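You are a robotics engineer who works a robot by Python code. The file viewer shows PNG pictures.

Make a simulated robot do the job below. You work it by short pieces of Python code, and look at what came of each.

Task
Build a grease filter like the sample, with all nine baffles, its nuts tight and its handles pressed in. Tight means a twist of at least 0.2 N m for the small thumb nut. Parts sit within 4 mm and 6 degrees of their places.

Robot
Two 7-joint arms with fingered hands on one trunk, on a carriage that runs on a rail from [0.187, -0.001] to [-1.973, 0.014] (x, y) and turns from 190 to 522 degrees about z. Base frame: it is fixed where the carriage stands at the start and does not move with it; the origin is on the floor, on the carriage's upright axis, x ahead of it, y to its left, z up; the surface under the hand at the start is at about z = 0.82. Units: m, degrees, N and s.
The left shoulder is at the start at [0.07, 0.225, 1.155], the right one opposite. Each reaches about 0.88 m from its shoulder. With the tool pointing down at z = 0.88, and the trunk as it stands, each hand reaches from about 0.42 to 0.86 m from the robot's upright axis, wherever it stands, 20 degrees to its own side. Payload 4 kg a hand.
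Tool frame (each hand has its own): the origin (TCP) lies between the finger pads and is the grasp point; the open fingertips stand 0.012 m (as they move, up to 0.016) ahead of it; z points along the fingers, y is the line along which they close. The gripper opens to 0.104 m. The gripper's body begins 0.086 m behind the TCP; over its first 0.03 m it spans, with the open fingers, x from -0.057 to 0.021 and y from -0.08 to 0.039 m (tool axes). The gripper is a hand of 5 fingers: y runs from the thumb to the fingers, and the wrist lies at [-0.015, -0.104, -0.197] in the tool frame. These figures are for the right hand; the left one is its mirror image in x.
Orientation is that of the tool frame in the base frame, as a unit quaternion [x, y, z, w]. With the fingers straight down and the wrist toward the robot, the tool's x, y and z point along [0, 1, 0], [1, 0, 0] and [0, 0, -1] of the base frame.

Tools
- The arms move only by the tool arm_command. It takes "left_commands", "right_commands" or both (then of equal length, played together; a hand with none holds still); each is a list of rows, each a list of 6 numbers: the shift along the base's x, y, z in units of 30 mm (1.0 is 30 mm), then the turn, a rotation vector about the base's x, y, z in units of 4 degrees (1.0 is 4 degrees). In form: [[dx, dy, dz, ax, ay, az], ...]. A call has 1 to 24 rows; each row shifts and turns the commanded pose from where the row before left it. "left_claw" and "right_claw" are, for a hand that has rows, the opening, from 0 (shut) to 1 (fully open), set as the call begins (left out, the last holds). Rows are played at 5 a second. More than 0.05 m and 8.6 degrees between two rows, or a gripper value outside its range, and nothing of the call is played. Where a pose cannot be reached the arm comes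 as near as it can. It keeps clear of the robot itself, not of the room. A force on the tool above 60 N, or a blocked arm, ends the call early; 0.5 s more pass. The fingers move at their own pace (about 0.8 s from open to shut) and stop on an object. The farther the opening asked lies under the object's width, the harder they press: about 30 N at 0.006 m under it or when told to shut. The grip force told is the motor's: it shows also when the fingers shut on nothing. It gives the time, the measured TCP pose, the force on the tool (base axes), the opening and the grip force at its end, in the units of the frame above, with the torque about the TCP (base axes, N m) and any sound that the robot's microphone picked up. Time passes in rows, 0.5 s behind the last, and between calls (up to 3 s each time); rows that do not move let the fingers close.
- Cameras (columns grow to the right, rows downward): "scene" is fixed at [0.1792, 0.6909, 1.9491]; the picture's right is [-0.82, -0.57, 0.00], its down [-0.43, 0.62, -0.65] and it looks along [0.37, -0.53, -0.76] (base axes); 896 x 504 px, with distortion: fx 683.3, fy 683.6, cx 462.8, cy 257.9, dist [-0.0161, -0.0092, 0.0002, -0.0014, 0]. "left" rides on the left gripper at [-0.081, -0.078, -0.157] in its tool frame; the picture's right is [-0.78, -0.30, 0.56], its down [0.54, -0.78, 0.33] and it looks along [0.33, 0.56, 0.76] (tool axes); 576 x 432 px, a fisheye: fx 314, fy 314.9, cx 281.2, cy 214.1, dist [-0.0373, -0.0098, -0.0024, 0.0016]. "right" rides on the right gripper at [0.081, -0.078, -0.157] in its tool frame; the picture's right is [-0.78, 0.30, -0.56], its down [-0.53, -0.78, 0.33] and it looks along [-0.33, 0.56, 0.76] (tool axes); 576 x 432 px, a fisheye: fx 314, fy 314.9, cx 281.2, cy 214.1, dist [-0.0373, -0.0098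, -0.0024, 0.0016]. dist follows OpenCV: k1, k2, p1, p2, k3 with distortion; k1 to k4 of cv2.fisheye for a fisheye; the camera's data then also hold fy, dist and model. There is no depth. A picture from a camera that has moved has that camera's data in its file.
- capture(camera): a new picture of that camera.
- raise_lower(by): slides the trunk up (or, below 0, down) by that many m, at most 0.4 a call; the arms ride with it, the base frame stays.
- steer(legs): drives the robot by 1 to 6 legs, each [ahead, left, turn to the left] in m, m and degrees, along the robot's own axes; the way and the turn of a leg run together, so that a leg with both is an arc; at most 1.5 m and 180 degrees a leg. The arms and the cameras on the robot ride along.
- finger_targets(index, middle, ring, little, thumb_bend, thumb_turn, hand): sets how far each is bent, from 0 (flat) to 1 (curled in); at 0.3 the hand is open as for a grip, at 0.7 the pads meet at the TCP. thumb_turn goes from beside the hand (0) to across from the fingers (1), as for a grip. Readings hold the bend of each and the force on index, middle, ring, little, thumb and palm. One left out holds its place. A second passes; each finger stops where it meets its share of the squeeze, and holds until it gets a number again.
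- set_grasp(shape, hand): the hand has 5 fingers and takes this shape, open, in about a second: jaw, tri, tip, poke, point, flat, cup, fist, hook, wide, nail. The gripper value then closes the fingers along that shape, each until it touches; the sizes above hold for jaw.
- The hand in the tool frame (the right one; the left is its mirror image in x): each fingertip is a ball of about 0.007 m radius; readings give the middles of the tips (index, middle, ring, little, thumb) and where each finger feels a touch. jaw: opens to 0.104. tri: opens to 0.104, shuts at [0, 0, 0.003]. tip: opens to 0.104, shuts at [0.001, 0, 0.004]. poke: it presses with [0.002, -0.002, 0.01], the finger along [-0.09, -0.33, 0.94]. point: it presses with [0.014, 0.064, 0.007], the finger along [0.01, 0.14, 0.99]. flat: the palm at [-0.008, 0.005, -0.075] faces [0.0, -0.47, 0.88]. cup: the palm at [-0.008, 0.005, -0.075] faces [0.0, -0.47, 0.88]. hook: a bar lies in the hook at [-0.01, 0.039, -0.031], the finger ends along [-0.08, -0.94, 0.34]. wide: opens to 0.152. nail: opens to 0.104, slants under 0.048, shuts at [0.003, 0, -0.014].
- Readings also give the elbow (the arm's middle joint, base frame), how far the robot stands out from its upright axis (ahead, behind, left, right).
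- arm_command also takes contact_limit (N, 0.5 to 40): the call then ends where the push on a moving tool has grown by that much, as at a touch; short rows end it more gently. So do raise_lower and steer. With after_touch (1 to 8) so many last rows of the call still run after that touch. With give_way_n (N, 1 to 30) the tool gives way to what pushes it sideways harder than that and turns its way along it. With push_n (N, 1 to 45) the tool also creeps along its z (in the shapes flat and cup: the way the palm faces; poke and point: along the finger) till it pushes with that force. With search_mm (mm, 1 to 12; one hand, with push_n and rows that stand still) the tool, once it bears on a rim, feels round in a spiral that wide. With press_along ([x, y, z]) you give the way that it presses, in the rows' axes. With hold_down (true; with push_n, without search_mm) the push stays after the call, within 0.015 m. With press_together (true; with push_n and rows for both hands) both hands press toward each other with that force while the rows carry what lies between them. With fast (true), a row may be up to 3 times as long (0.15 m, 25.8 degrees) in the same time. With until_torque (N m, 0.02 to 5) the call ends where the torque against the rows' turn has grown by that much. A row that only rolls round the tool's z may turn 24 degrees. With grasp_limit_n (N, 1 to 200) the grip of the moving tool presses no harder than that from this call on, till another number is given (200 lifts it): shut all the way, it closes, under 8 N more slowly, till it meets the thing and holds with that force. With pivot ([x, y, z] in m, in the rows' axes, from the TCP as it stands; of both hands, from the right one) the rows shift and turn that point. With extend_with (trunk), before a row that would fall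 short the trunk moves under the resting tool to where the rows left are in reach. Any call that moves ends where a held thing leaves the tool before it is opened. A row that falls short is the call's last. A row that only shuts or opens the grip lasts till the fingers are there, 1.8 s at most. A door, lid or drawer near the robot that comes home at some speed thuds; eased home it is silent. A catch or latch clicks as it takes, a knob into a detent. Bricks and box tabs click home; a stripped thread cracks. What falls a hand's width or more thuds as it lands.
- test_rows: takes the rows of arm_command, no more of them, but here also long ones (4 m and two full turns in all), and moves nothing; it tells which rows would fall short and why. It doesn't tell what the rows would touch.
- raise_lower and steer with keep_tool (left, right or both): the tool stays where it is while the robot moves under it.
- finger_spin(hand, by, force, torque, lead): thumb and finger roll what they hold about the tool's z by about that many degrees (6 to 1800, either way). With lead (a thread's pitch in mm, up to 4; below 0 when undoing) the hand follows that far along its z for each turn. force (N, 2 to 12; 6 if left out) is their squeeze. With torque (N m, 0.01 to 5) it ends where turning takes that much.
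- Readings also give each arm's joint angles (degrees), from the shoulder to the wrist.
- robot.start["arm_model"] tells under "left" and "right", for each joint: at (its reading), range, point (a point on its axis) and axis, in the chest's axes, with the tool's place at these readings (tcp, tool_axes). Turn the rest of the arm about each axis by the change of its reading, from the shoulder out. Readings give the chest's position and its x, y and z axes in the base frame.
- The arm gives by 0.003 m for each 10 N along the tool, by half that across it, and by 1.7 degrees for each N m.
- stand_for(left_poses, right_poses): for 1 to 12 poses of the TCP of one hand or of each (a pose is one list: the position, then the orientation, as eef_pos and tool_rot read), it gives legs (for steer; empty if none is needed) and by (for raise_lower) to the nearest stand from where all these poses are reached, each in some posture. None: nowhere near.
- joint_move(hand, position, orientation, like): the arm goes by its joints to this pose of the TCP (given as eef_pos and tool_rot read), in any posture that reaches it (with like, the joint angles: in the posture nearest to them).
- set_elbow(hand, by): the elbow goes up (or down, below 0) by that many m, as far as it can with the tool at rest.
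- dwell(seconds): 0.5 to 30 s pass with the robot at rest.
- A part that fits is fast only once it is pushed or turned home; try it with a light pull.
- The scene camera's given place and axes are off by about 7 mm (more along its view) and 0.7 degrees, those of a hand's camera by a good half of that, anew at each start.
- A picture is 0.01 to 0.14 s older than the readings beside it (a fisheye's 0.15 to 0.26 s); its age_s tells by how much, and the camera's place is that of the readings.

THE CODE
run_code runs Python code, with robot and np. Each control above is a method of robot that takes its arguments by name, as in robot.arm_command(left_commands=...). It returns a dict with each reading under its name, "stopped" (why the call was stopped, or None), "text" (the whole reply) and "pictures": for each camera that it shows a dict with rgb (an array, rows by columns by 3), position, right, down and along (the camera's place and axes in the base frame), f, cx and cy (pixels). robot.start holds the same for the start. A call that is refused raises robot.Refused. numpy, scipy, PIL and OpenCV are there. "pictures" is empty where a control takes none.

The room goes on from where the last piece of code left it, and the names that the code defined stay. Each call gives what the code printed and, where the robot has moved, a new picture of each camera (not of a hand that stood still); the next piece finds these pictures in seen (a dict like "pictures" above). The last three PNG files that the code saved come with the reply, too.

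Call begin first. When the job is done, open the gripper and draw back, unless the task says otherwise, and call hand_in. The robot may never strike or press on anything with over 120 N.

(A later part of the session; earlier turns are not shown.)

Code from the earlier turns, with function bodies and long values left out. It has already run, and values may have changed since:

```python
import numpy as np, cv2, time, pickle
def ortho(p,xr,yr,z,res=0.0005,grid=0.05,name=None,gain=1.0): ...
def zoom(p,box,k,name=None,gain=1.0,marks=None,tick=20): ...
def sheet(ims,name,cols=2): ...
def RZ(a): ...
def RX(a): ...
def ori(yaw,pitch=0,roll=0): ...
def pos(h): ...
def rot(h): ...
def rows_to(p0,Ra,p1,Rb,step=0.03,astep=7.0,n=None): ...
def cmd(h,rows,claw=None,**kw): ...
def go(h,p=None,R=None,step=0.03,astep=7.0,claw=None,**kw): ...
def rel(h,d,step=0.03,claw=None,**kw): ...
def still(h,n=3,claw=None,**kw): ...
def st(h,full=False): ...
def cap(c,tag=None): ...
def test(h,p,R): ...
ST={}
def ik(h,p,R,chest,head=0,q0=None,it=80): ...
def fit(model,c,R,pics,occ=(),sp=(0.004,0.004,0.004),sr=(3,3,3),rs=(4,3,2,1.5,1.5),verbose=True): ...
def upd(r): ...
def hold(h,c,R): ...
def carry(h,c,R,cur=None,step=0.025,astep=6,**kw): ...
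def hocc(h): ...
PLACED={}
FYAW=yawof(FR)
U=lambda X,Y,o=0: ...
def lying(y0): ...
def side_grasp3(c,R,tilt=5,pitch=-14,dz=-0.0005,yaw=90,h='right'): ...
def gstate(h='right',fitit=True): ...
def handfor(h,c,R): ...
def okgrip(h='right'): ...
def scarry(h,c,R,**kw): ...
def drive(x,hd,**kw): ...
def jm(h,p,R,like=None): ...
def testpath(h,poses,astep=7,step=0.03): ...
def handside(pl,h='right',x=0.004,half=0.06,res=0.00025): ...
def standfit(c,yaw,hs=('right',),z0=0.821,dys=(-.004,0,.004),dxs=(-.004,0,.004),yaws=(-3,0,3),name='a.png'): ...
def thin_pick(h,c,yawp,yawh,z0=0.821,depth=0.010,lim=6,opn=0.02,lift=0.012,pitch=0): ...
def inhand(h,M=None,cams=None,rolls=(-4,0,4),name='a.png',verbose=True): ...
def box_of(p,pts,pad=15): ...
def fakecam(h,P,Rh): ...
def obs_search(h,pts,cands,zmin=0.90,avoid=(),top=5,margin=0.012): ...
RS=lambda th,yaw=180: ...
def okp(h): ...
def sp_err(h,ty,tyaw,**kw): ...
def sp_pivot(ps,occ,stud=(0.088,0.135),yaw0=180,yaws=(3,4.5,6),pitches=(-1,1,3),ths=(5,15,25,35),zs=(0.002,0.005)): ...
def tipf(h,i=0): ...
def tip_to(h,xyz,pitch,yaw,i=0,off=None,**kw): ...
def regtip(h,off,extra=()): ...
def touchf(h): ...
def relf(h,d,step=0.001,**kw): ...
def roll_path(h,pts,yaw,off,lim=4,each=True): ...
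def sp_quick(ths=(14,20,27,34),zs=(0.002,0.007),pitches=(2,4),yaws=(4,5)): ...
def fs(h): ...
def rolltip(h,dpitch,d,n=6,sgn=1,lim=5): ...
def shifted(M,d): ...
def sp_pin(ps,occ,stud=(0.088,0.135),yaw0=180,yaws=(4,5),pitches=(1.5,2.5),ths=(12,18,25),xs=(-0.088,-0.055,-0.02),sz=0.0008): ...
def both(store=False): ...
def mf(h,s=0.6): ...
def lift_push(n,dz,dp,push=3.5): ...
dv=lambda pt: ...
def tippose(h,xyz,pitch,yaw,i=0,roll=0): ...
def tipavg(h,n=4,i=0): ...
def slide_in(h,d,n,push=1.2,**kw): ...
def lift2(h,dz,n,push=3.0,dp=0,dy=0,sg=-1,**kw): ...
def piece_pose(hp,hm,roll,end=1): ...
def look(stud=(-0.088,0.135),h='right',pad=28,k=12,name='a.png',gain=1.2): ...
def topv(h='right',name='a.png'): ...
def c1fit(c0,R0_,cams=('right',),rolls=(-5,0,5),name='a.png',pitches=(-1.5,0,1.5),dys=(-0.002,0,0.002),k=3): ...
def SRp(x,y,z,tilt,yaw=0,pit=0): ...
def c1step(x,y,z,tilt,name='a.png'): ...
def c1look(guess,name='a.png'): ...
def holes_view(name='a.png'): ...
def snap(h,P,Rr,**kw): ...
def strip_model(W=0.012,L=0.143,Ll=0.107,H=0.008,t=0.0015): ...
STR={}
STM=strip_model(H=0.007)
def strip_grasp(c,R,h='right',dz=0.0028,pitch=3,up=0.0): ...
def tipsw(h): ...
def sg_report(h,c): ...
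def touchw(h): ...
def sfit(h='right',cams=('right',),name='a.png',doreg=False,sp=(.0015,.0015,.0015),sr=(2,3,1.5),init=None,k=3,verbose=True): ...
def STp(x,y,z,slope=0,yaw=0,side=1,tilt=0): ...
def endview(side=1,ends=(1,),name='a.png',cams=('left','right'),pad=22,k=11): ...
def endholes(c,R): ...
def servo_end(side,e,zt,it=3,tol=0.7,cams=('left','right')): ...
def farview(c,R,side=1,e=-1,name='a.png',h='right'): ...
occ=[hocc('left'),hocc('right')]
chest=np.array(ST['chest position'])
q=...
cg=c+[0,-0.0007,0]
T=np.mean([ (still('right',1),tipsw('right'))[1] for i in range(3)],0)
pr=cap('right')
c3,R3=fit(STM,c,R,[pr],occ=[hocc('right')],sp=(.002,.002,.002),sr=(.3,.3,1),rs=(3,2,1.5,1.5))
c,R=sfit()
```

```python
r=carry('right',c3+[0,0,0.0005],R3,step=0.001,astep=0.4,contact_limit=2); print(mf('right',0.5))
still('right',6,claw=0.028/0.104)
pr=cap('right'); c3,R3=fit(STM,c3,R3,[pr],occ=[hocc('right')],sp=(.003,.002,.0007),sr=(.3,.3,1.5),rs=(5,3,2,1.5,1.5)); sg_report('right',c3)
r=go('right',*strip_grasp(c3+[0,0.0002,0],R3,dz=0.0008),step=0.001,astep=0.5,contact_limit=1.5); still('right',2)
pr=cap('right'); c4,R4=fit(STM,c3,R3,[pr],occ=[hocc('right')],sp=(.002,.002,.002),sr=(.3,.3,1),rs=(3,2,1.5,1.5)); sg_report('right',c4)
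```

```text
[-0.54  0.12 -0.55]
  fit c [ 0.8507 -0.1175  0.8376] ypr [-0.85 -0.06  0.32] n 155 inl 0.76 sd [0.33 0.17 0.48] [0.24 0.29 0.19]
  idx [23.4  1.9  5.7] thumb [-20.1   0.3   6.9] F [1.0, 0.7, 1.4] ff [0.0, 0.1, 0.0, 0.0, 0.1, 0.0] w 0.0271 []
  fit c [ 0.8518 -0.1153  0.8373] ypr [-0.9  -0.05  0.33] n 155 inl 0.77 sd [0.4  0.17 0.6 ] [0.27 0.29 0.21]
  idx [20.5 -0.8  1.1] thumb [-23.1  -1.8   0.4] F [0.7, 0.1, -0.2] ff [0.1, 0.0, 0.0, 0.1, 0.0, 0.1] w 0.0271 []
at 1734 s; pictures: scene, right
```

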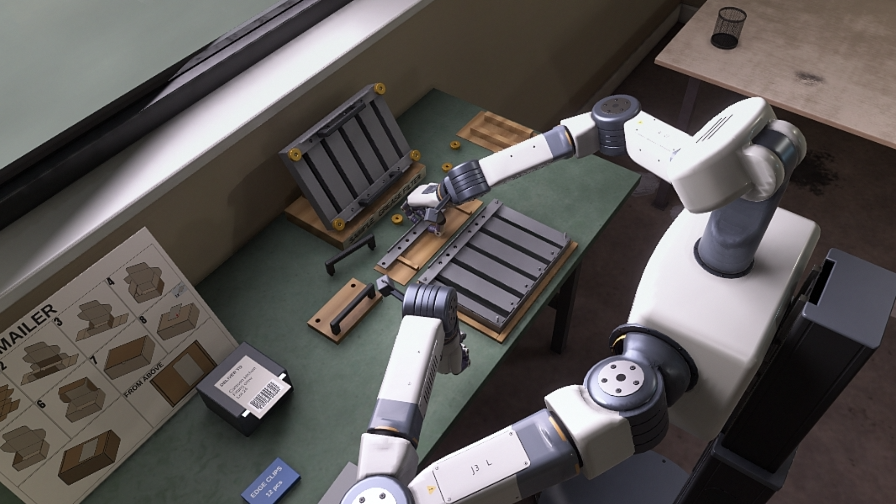

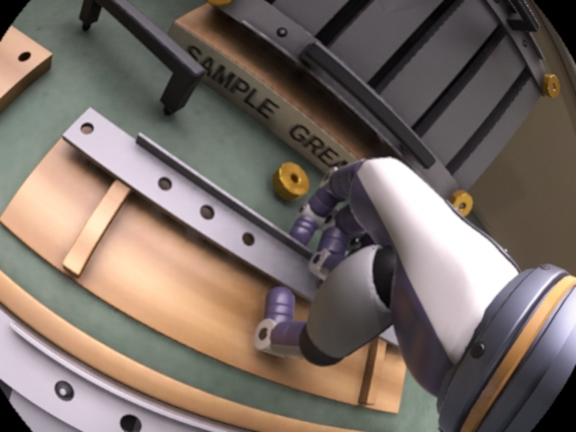

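```python
rel('right',[0.001,0.0012,0.0004],step=0.001)
still('right',10,claw=0.0,grasp_limit_n=7); sg_report('right',c4)
hold('right',c4,R4)
r=rel('right',[0,0,0.012],step=0.0012); print(mf('right'))
c,R=sfit(name=None); hold('right',c,R); sg_report('right',c)
upd(robot.dwell(seconds=2)); c,R=sfit(); hold('right',c,R); sg_report('right',c)
```

```text
idx [16.1 -0.9  1.7] thumb [-17.9  -1.2   2.1] F [0.6, 0.3, 0.7] ff [7.4, 0.0, 0.0, 0.0, 9.0, 0.1] w 0.0184 [(0, [11.5, -3.5, 0.9]), (4, [-11.8, -0.7, -0.9])]
[ 0.04  0.07 -0.73]
  score [0.41 0.79] holes 4   in frame (mm) x 197.9 y 1.4 z -1.7 yaw,pitch,roll [-1.1  -0.7   2.06]
   end holes [[200.4, 136.3, 3.2], [195.3, -133.5, -6.6]] in hand [  4.2  -0.2 -12.5] [-0.9  2.   1.8]
  idx [16.4 -0.8  1.1] thumb [-17.6  -1.    1.4] F [-0.9, -0.7, -1.5] ff [6.8, 0.0, 0.1, 0.0, 10.3, 0.0] w 0.0183 [(0, [11.4, -2.8, 0.2]), (4, [-11.9, 0.1, -2.1])]
  score [0.79 0.78] holes 4   in frame (mm) x 197.8 y 1.4 z -1.9 yaw,pitch,roll [-1.07 -0.75  2.14]
   end holes [[200.3, 136.3, 3.2], [195.4, -133.5, -6.9]] in hand [  4.2  -0.3 -12.3] [-0.8  1.9  1.8]
  idx [16.4 -0.8  1.3] thumb [-17.5  -1.    1.6] F [0.6, 0.7, -0.9] ff [6.9, 0.0, 0.1, 0.0, 10.3, 0.1] w 0.0183 [(0, [11.4, -3.7, -0.3]), (4, [-11.5, 0.4, -1.8])]
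at 1742 s; pictures: scene, right, a.png
```

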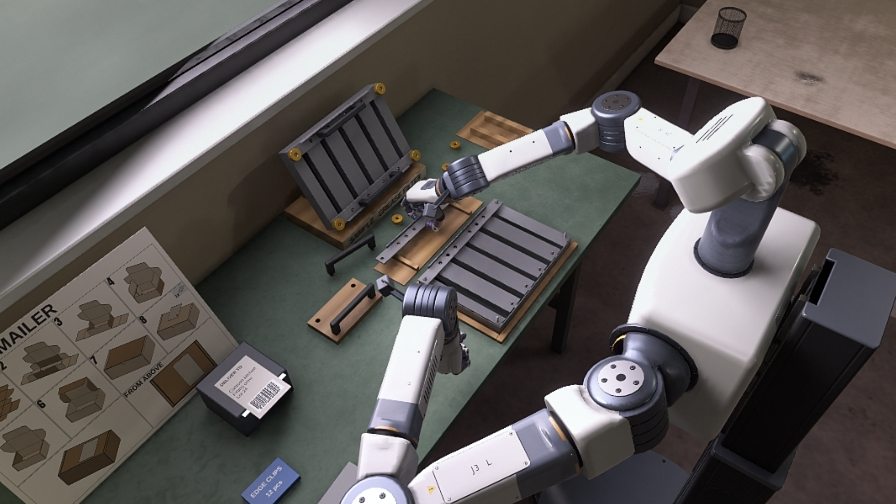

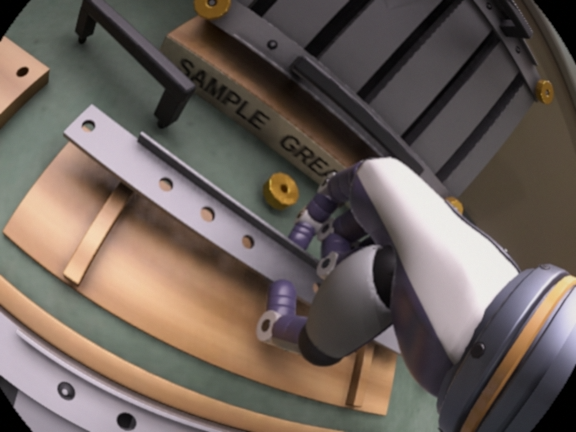

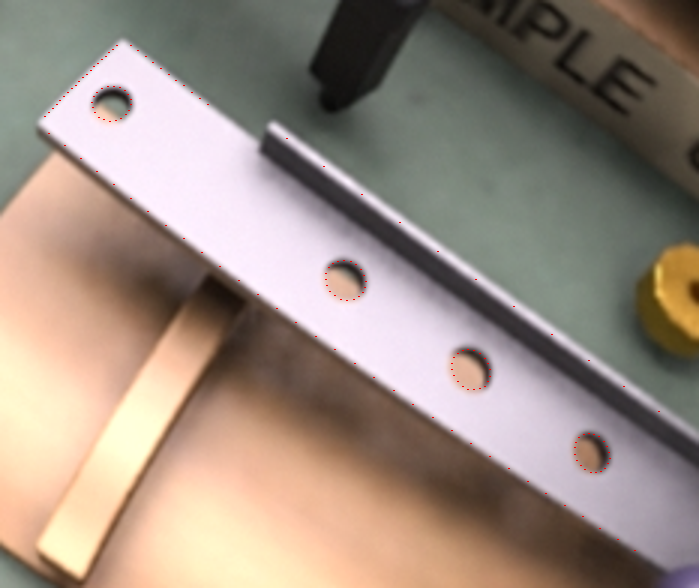

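```python
def okstrip(): return ST['right_finger forces'][0]>3 and ST['right_finger forces'][4]>3 and ST['right_gripper_width']>0.016
r=carry('right',*STp(197,0,42,0),step=0.005,astep=1)
r=carry('right',*STp(40,0,42,0),step=0.012,astep=1); st('right')
for yw,x in ((60,20),(120,0),(180,-50)):
    if not okstrip() or r['stopped']: print('abort'); break
    r=carry('right',*STp(x,0,42,0,yaw=yw),step=0.01,astep=4); st('right')
still('right',2); st('right',True)
c,R=sfit(cams=('right',)); hold('right',c,R)
```

```text
right pos [ 0.6951 -0.1203  0.8797] ypr [ 0.5  1.5 -2. ] F [0.4, 0.7, 0.1] T [0.01, -0.01, 0.02] w 0.018 gf 7.1 ff [7.2, 0.0, 0.0, 0.0, 10.9, 0.0]
right pos [ 0.6788 -0.1196  0.8781] ypr [60.6  2.  -2.1] F [-0.1, 0.6, -1.4] T [0.01, 0.0, 0.0] w 0.0181 gf 7.3 ff [6.8, 0.1, 0.0, 0.0, 10.7, 0.0]
right pos [ 0.6572 -0.1144  0.8814] ypr [120.5   1.9  -1.3] F [-0.3, -0.5, -0.6] T [0.03, 0.03, -0.03] w 0.0181 gf 7.0 ff [6.7, 0.0, 0.0, 0.1, 11.6, 0.1]
right pos [ 0.6067 -0.1107  0.8793] ypr [-179.5    1.9   -2.1] F [-0.2, -0.6, -1.6] T [0.02, 0.01, 0.01] w 0.0176 gf 6.8 ff [6.5, 0.1, 0.0, 0.0, 11.6, 0.0]
right pos [ 0.6066 -0.1106  0.8793] ypr [-179.6    1.9   -2.1] F [-0.5, 0.5, -1.8] T [0.0, 0.02, 0.0] w 0.0176 gf 7.0 ff [6.6, 0.1, 0.0, 0.0, 11.6, 0.1]
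   j [83.2, 29.2, -94.7, 91.3, 119.0, -99.0, -118.0] elbow [0.5572, -0.3741, 1.1208] chest [0.1817, -0.0007, 1.1574] 
   tips [[0.0036, 0.0162, -0.0128], [-0.0088, -0.0021, -0.059], [-0.0241, -0.0037, -0.0645], [-0.0371, -0.0065, -0.0701], [0.0018, -0.0179, -0.0146]] [0.72, 1.0, 1.0, 1.0, 0.5, 1.0]
  score [0.76 0.76] holes 4   in frame (mm) x -48.3 y -0.2 z 41.3 yaw,pitch,roll [-179.07   -0.21   -0.52]
   end holes [[-46.1, -135.2, 40.1], [-50.5, 134.7, 42.5]] in hand [  5.1   0.5 -12.4] [0.2 1.7 1.6]
at 1758 s; pictures: scene, right, a.png
```

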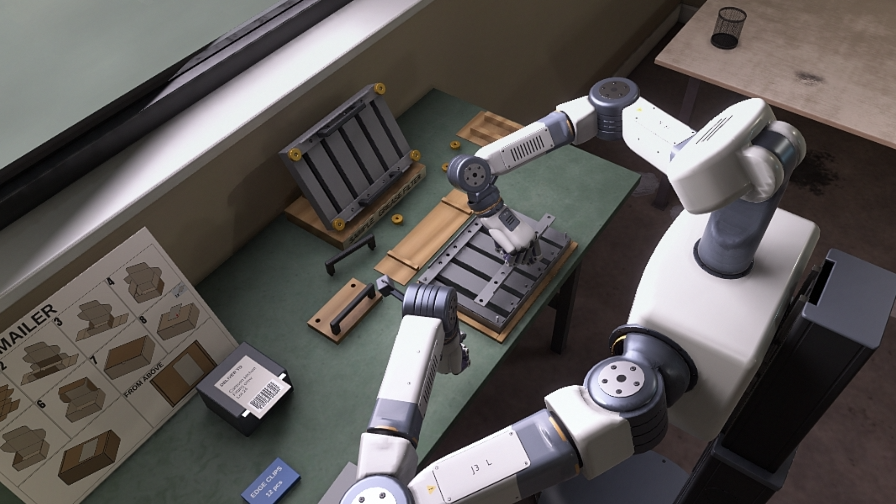

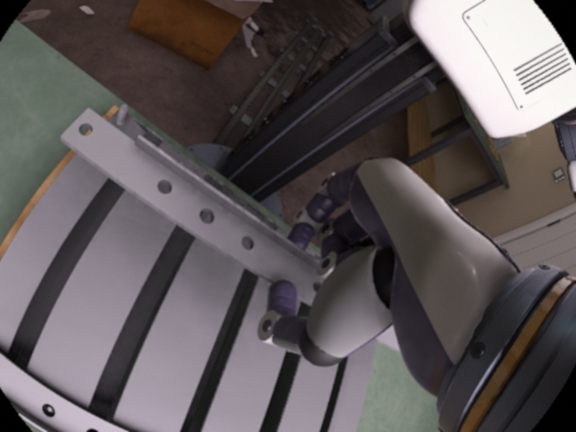

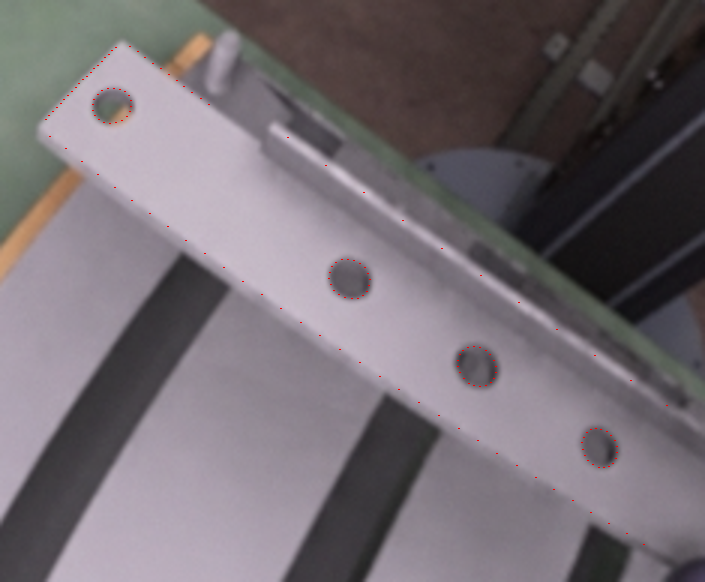

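```python
go('left',[0.55,0.10,0.90],ori(88,-54),step=0.015)
r=carry('right',*STp(-88,0,31,2.3,side=-1),step=0.004,astep=0.6,contact_limit=3); still('right',3)
c,R=sfit(cams=('left','right'),name='b.png'); hold('right',c,R)
sheet(endview(-1,(-1,),None,('right',))+endview(-1,(1,),None,('left',)),'a.png',2)
```

```text
score [0.69 0.71] holes 8   in frame (mm) x -88.1 y -0.2 z 29.0 yaw,pitch,roll [ 1.7962e+02  4.0000e-02 -1.5200e+00]
   end holes [[-89.0, -135.1, 25.4], [-87.2, 134.8, 32.5]] in hand [ 6.2 -0.7 -9.9] [-0.1  1.9  2.3]
at 1762 s; pictures: scene, right, left, b.png, a.png
```

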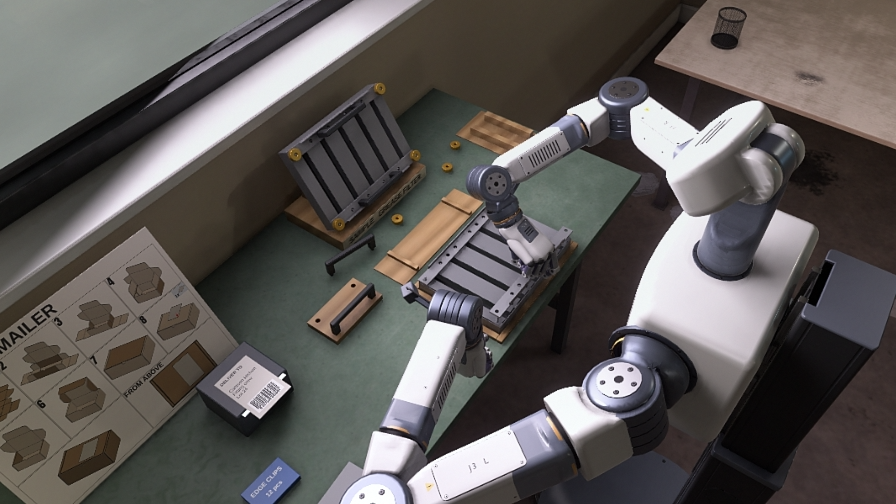

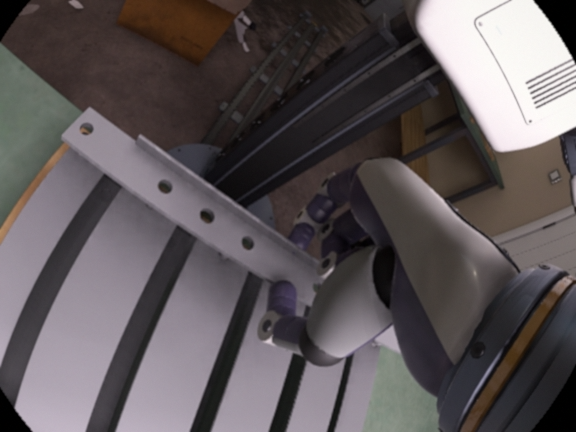

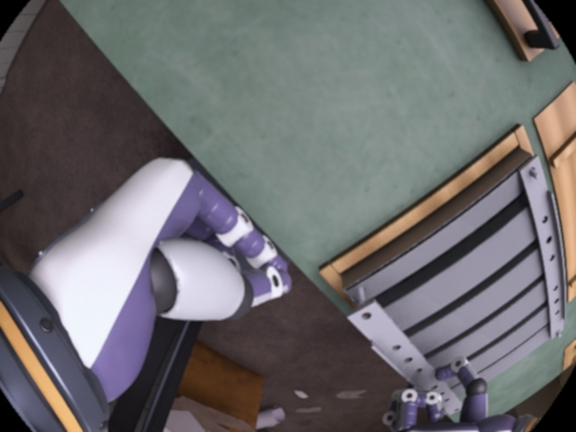

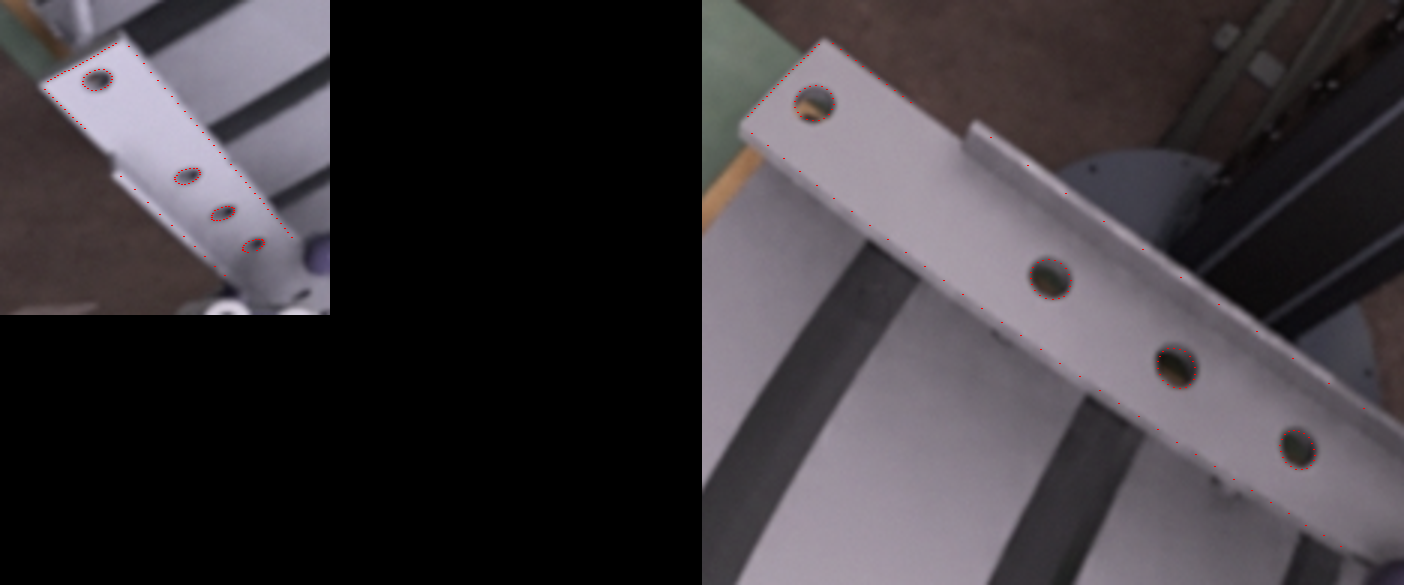

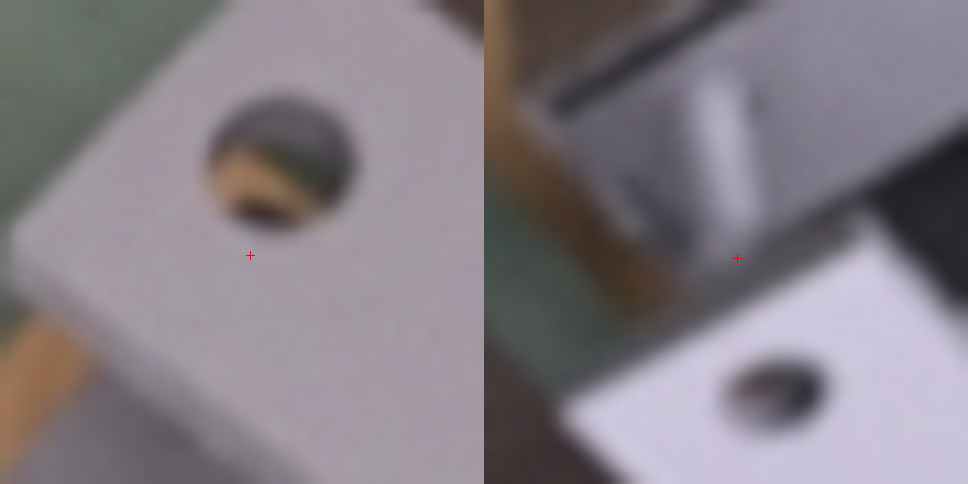

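```python
r=carry('right',*STp(-88,0,28.3,2.8,side=-1),step=0.001,astep=0.3,contact_limit=3); still('right',3)
c,R=sfit(cams=('left','right'),name=None); hold('right',c,R)
sheet(endview(-1,(-1,),None,('right',))+endview(-1,(1,),None,('left',)),'a.png',2)
```

```text
score [0.6  0.75] holes 8   in frame (mm) x -87.9 y 1.5 z 29.0 yaw,pitch,roll [-179.87   -0.37   -3.12]
   end holes [[-87.6, -133.3, 21.6], [-88.1, 136.3, 36.3]] in hand [  3.4   0.2 -11. ] [-0.1  1.3  2.1]
at 1764 s; pictures: scene, a.png
```

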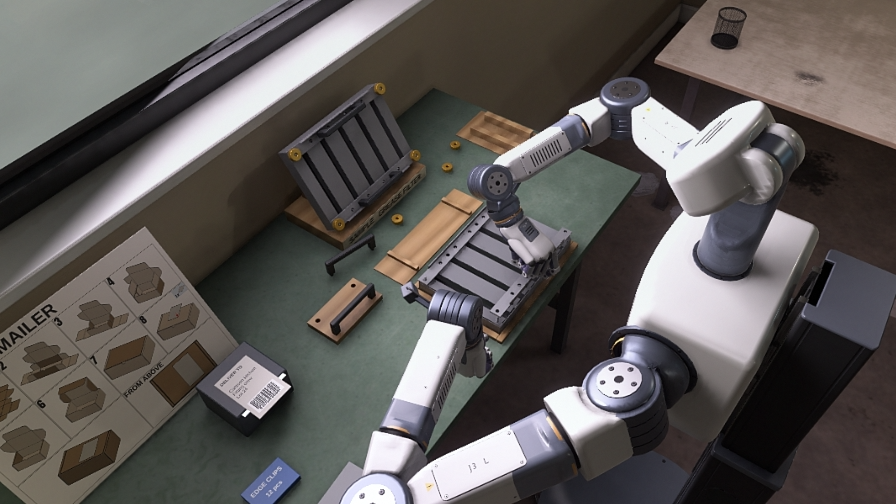

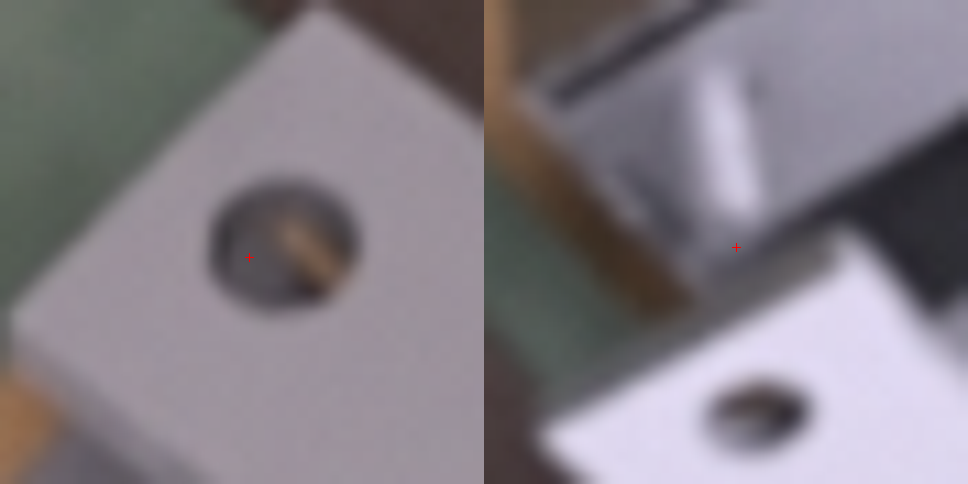

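```python
r=relf('right',[-0.3,-1.6,0],step=0.0008); A=endview(-1,(-1,),None,('right',))
r=relf('right',[0,0,-7],step=0.0012,contact_limit=2.0); print(mf('right',0.6))
c,R=sfit(cams=('left','right'),name=None,init=STp(-88,0,22,3.0,side=-1)); hold('right',c,R)
sheet(A+endview(-1,(-1,),None,('right',))+endview(-1,(1,),None,('left',)),'a.png',3)
```

```text
[ 0.07  0.08 -0.53]
  score [0.76 0.76] holes 7   in frame (mm) x -88.5 y -0.6 z 22.0 yaw,pitch,roll [-179.88    0.22   -3.11]
   end holes [[-88.2, -135.4, 14.7], [-88.8, 134.3, 29.4]] in hand [  4.6  -1.3 -10.2] [-0.1  1.9  2.1]
at 1767 s; pictures: scene, right, a.png
```

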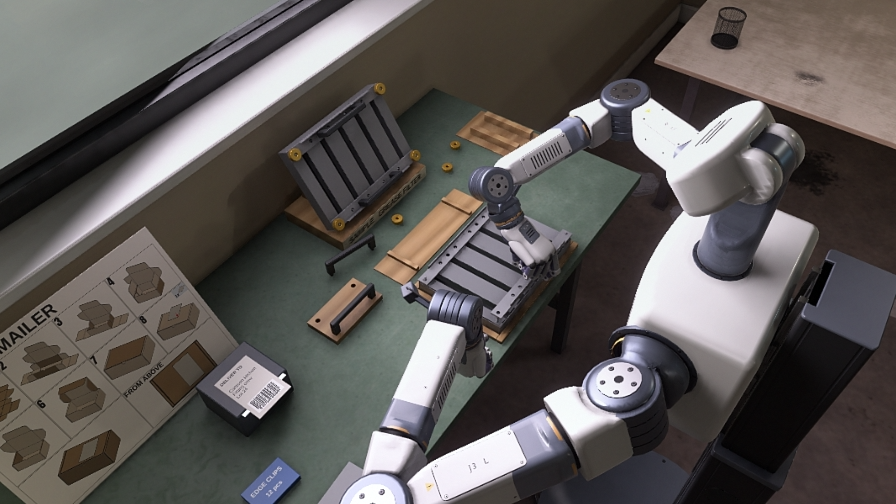

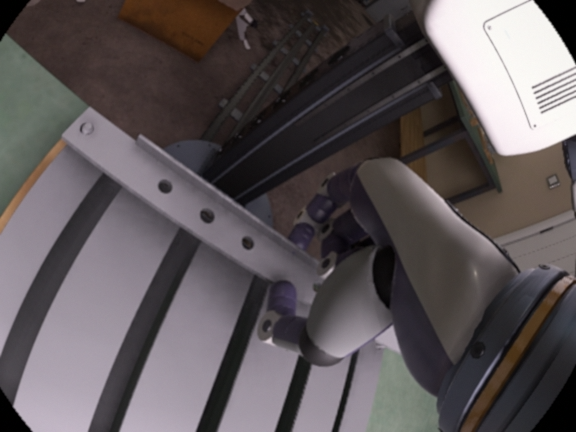

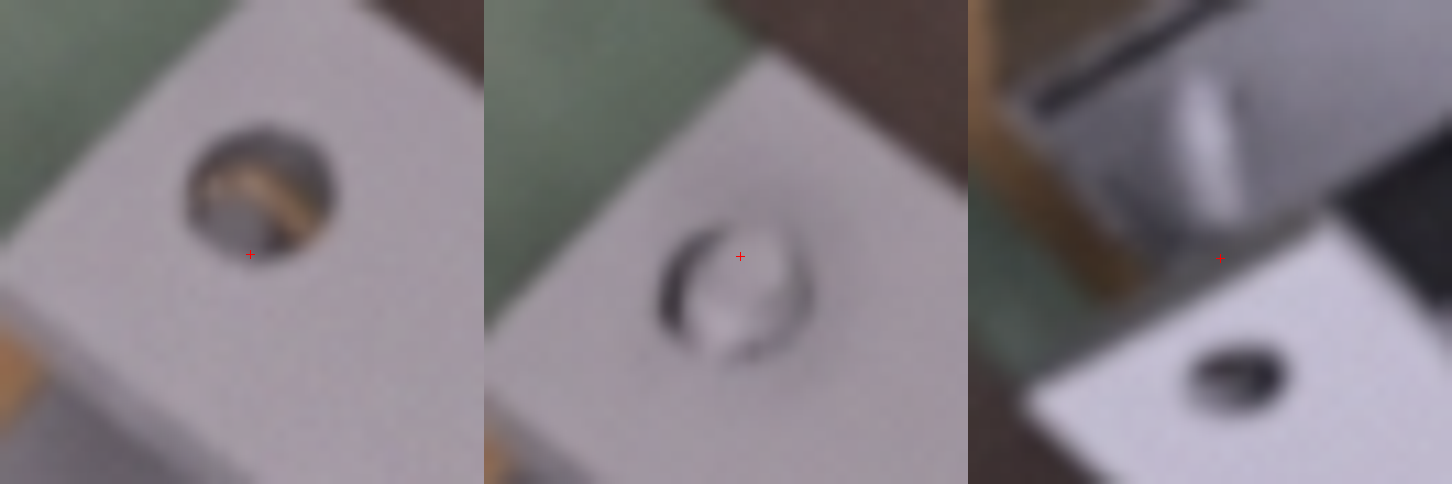

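```python
r=carry('right',*STp(-88,0,17.2,2.2,side=-1),step=0.001,astep=0.3,contact_limit=2.5); print(mf('right',0.6))
c,R=sfit(cams=('left','right'),name=None,init=STp(-88,0,17.2,2.2,side=-1)); hold('right',c,R)
sheet(endview(-1,(-1,),None,('right',))+endview(-1,(1,),None,('left',)),'a.png',2)
```

```text
[-0.03  0.2  -0.9 ]
  score [0.69 0.7 ] holes 7   in frame (mm) x -87.7 y 0.5 z 17.3 yaw,pitch,roll [-179.91   -0.19   -2.06]
   end holes [[-87.5, -134.4, 12.5], [-87.9, 135.4, 22.1]] in hand [  3.8  -0.9 -11. ] [-0.2  2.   2.2]
at 1769 s; pictures: scene, right, a.png
```

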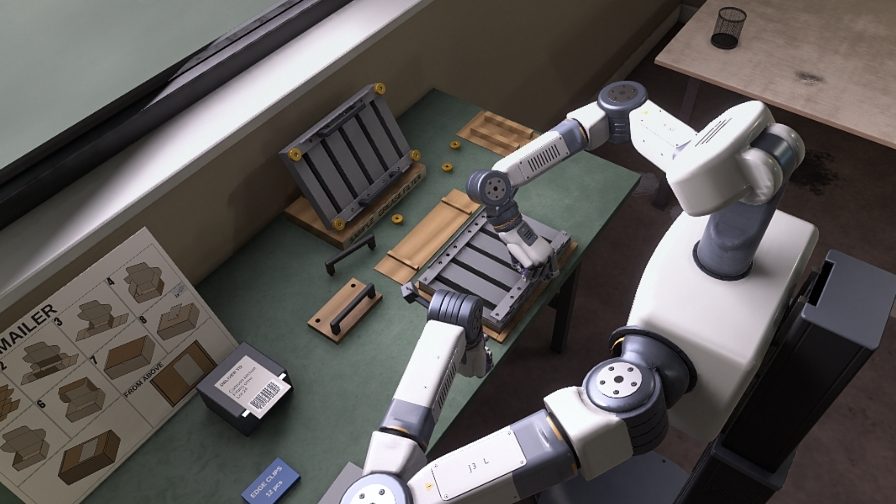

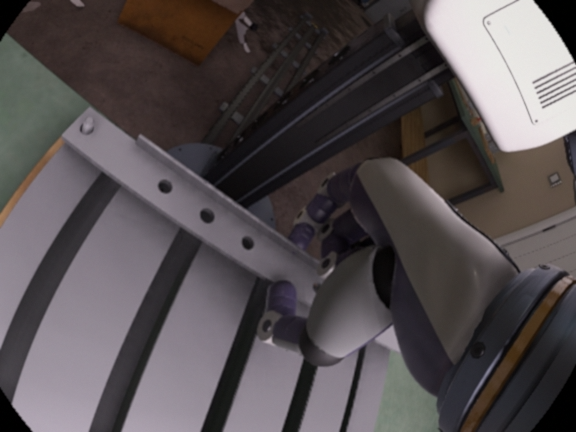

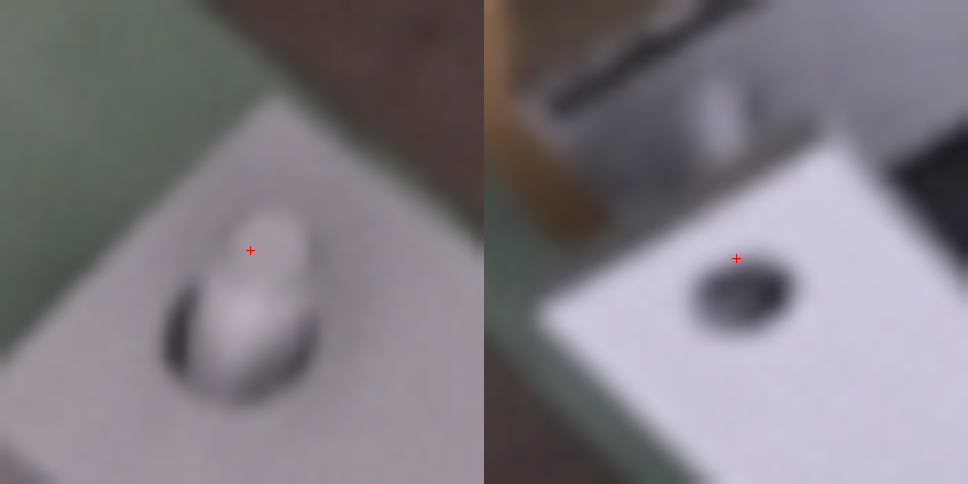

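```python
Hm=c+R@np.array([0,0.135,0]); D=RZ(FYAW)@RX(-2.0)@RZ(FYAW).T
rows=rows_to(pos('right'),rot('right'),Hm+D@(pos('right')-Hm),D@rot('right'),n=8)
r=cmd('right',rows,contact_limit=2.5); print(mf('right',0.6))
c,R=sfit(cams=('left','right'),name=None,init=STp(-88,0,12.5,0.2,side=-1)); hold('right',c,R)
sheet(endview(-1,(-1,),None,('right',))+endview(-1,(1,),None,('left',)),'a.png',2)
```

```text
[-0.11 -0.1  -1.  ]
  score [0.76 0.75] holes 7   in frame (mm) x -87.9 y 1.0 z 12.7 yaw,pitch,roll [179.93  -0.25  -0.46]
   end holes [[-88.0, -134.0, 11.6], [-87.7, 136.0, 13.7]] in hand [  4.1  -1.  -10.4] [-0.3  2.   2.2]
at 1772 s; pictures: scene, right, a.png
```

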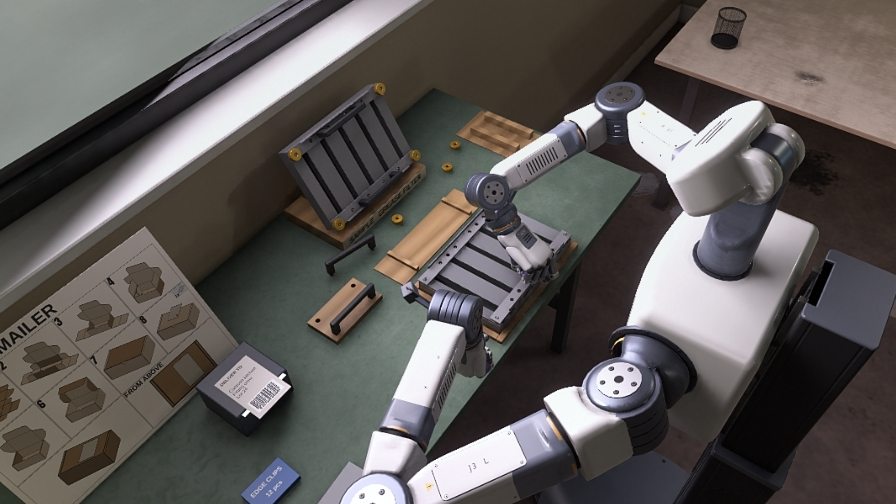

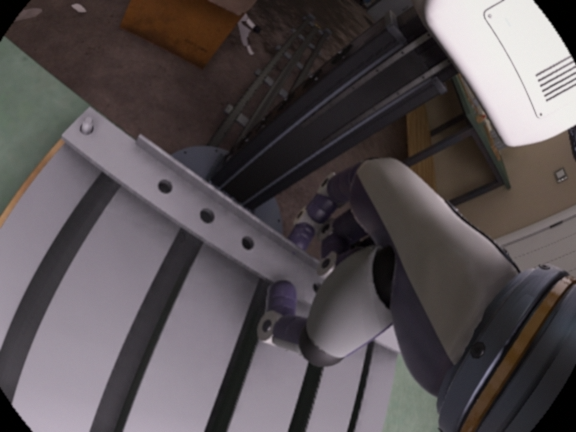

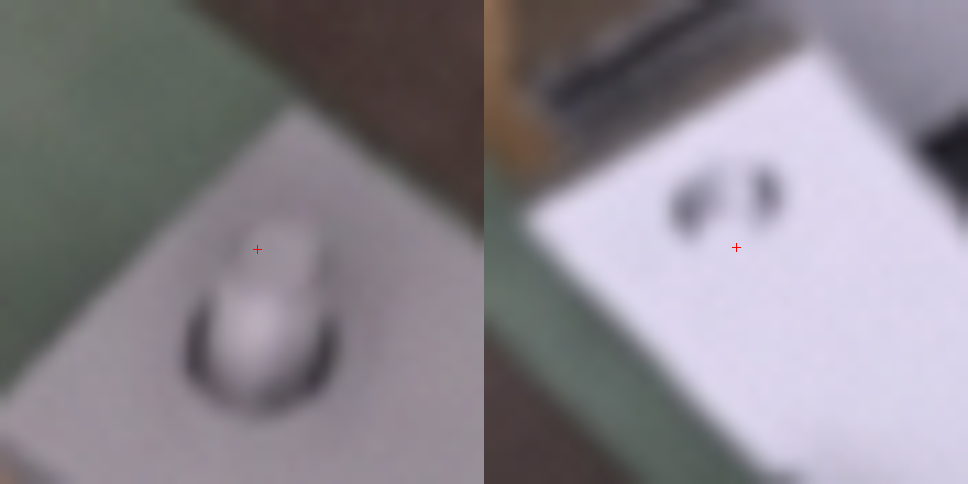

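```python
for i in range(7):
    r=relf('right',[0,-0.05,-1.0],step=0.0005); f=mf('right',0.5); print(np.round(f,1),ST['right_finger forces'],touchf('right'))
    if f[2]>0.6: break
c,R=sfit(cams=('left','right'),name=None); hold('right',c,R)
still('right',6,claw=0.03/0.104); fs('right')
if max(ST['right_finger forces'])<1.5:
    relf('right',[0,0,8],step=0.002); relf('right',[0,0,30],step=0.008); fs('right')
c,R=sfit(cams=('left','right'),init=STp(-88,0,6.5,0,side=-1)); PLACED['ST2']=(STM,c,R)
```

```text
[ 0.   0.4 -0.8] [7.1, 0.0, 0.0, 0.0, 12.6, 0.1] [(0, [-99.4, 3.9, 12.7]), (4, [-73.9, 3.0, 10.6])]
[ 0.3  0.  -0.8] [7.1, 0.0, 0.0, 0.0, 12.6, 0.0] [(0, [-99.4, 4.4, 11.5]), (4, [-75.7, 3.3, 10.1])]
[-0.2  0.  -0.4] [6.2, 0.0, 0.1, 0.1, 14.5, 0.1] [(0, [-99.9, 5.1, 11.6]), (4, [-75.5, 3.1, 8.1])]
[-0.6 -0.5 -0.6] [8.1, 0.0, 0.1, 0.0, 12.7, 0.0] [(0, [-97.7, 4.6, 7.9]), (4, [-73.5, 2.7, 6.5])]
[-0.3  0.1 -0.5] [8.0, 0.0, 0.0, 0.0, 12.9, 0.0] [(0, [-97.8, 5.3, 7.6]), (4, [-74.0, 2.7, 7.4])]
[-0.  -0.2 -0.6] [7.7, 0.1, 0.0, 0.0, 13.0, 0.1] [(0, [-99.7, 5.8, 7.2]), (4, [-75.8, 2.6, 6.4])]
[ 0.1 -0.  -0.4] [7.0, 0.0, 0.0, 0.0, 11.0, 0.1] [(0, [-99.7, 5.7, 7.5]), (4, [-76.8, 4.0, 4.9])]
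  score [0.67 0.7 ] holes 6   in frame (mm) x -88.4 y 0.8 z 6.3 yaw,pitch,roll [179.54   0.32   0.59]
   end holes [[-89.5, -134.2, 7.7], [-87.3, 135.8, 4.9]] in hand [  5.7  -1.2 -11.9] [-0.6  2.5  3.2]
  tip [-112.     4.5    9.1] thumb [-66.4   4.2   8.4] F [0.5, -0.4, 0.0] ff [0.0, 0.0, 0.0] [] 
  tip [-111.     2.5   49.1] thumb [-65.4   2.1  48.5] F [-0.2, 0.1, -0.3] ff [0.1, 0.1, 0.0] [] 
  score [0.62 0.62] holes 7   in frame (mm) x -89.2 y 0.5 z 3.8 yaw,pitch,roll [179.26  -0.56   0.7 ]
   end holes [[-90.9, -134.4, 5.4], [-87.4, 135.5, 2.1]] in hand [ 5.7 -1.1 30.8] [-1.   1.6  3.1]
at 1785 s; pictures: scene, right, a.png
```

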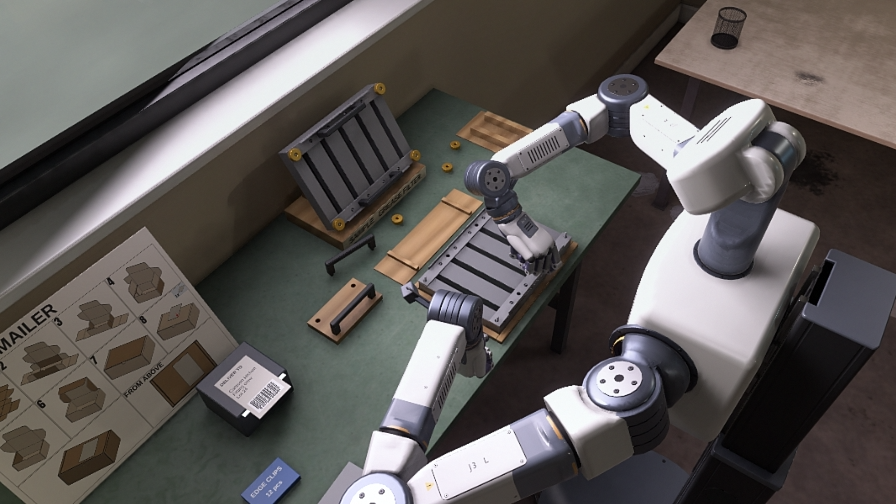

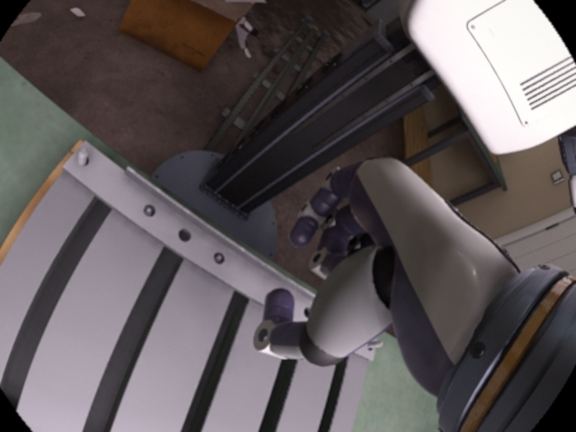

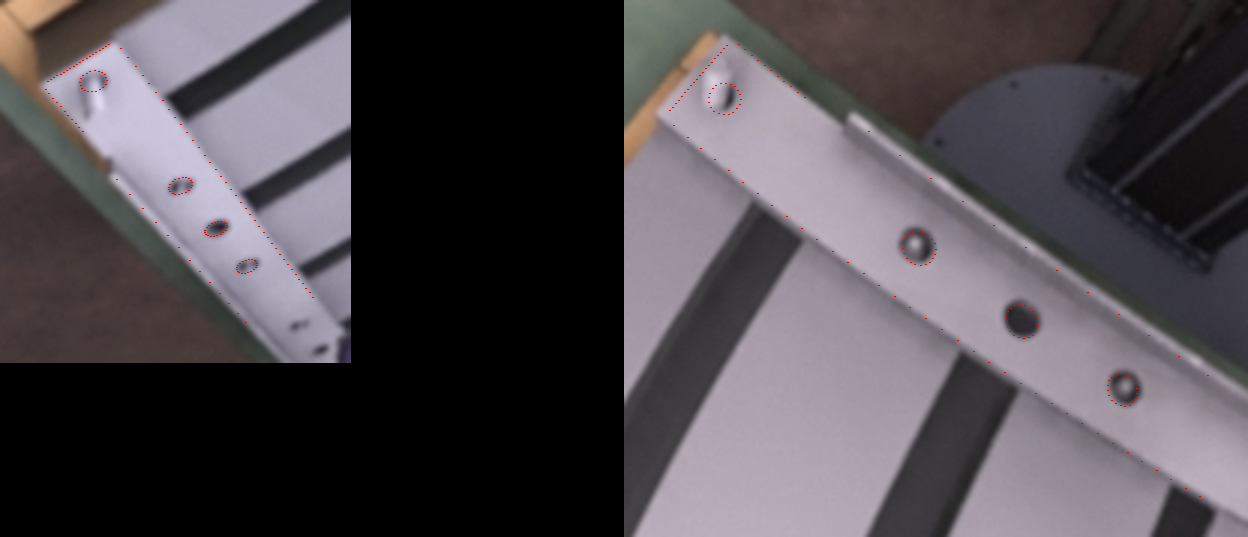

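```python
go('left',[0.60,0.17,0.96],ori(88,-52),step=0.02)
go('right',[0.63,-0.12,0.94],ori(135,0),step=0.02,astep=6)
go('right',[0.68,-0.14,0.95],ori(45,0),step=0.02,astep=6)
upd(robot.set_grasp(shape='tip',hand='right')); still('right',4,claw=0.036/0.104,grasp_limit_n=8)
n1=snap('right',[0.76,-0.30,0.93],ori(0,0))
n2=snap('right',[0.86,-0.40,0.90],ori(0,0))
n3=snap('right',[0.88,-0.42,0.89],ori(40,0))
sheet([ortho(p,(0.81,0.98),(-0.42,-0.28),0.834,res=0.0003,grid=0.02,gain=1.1) for p in (n1,n2,n3)],'a.png',3)
```

```text
at 1803 s; pictures: scene, right, left, a.png
```

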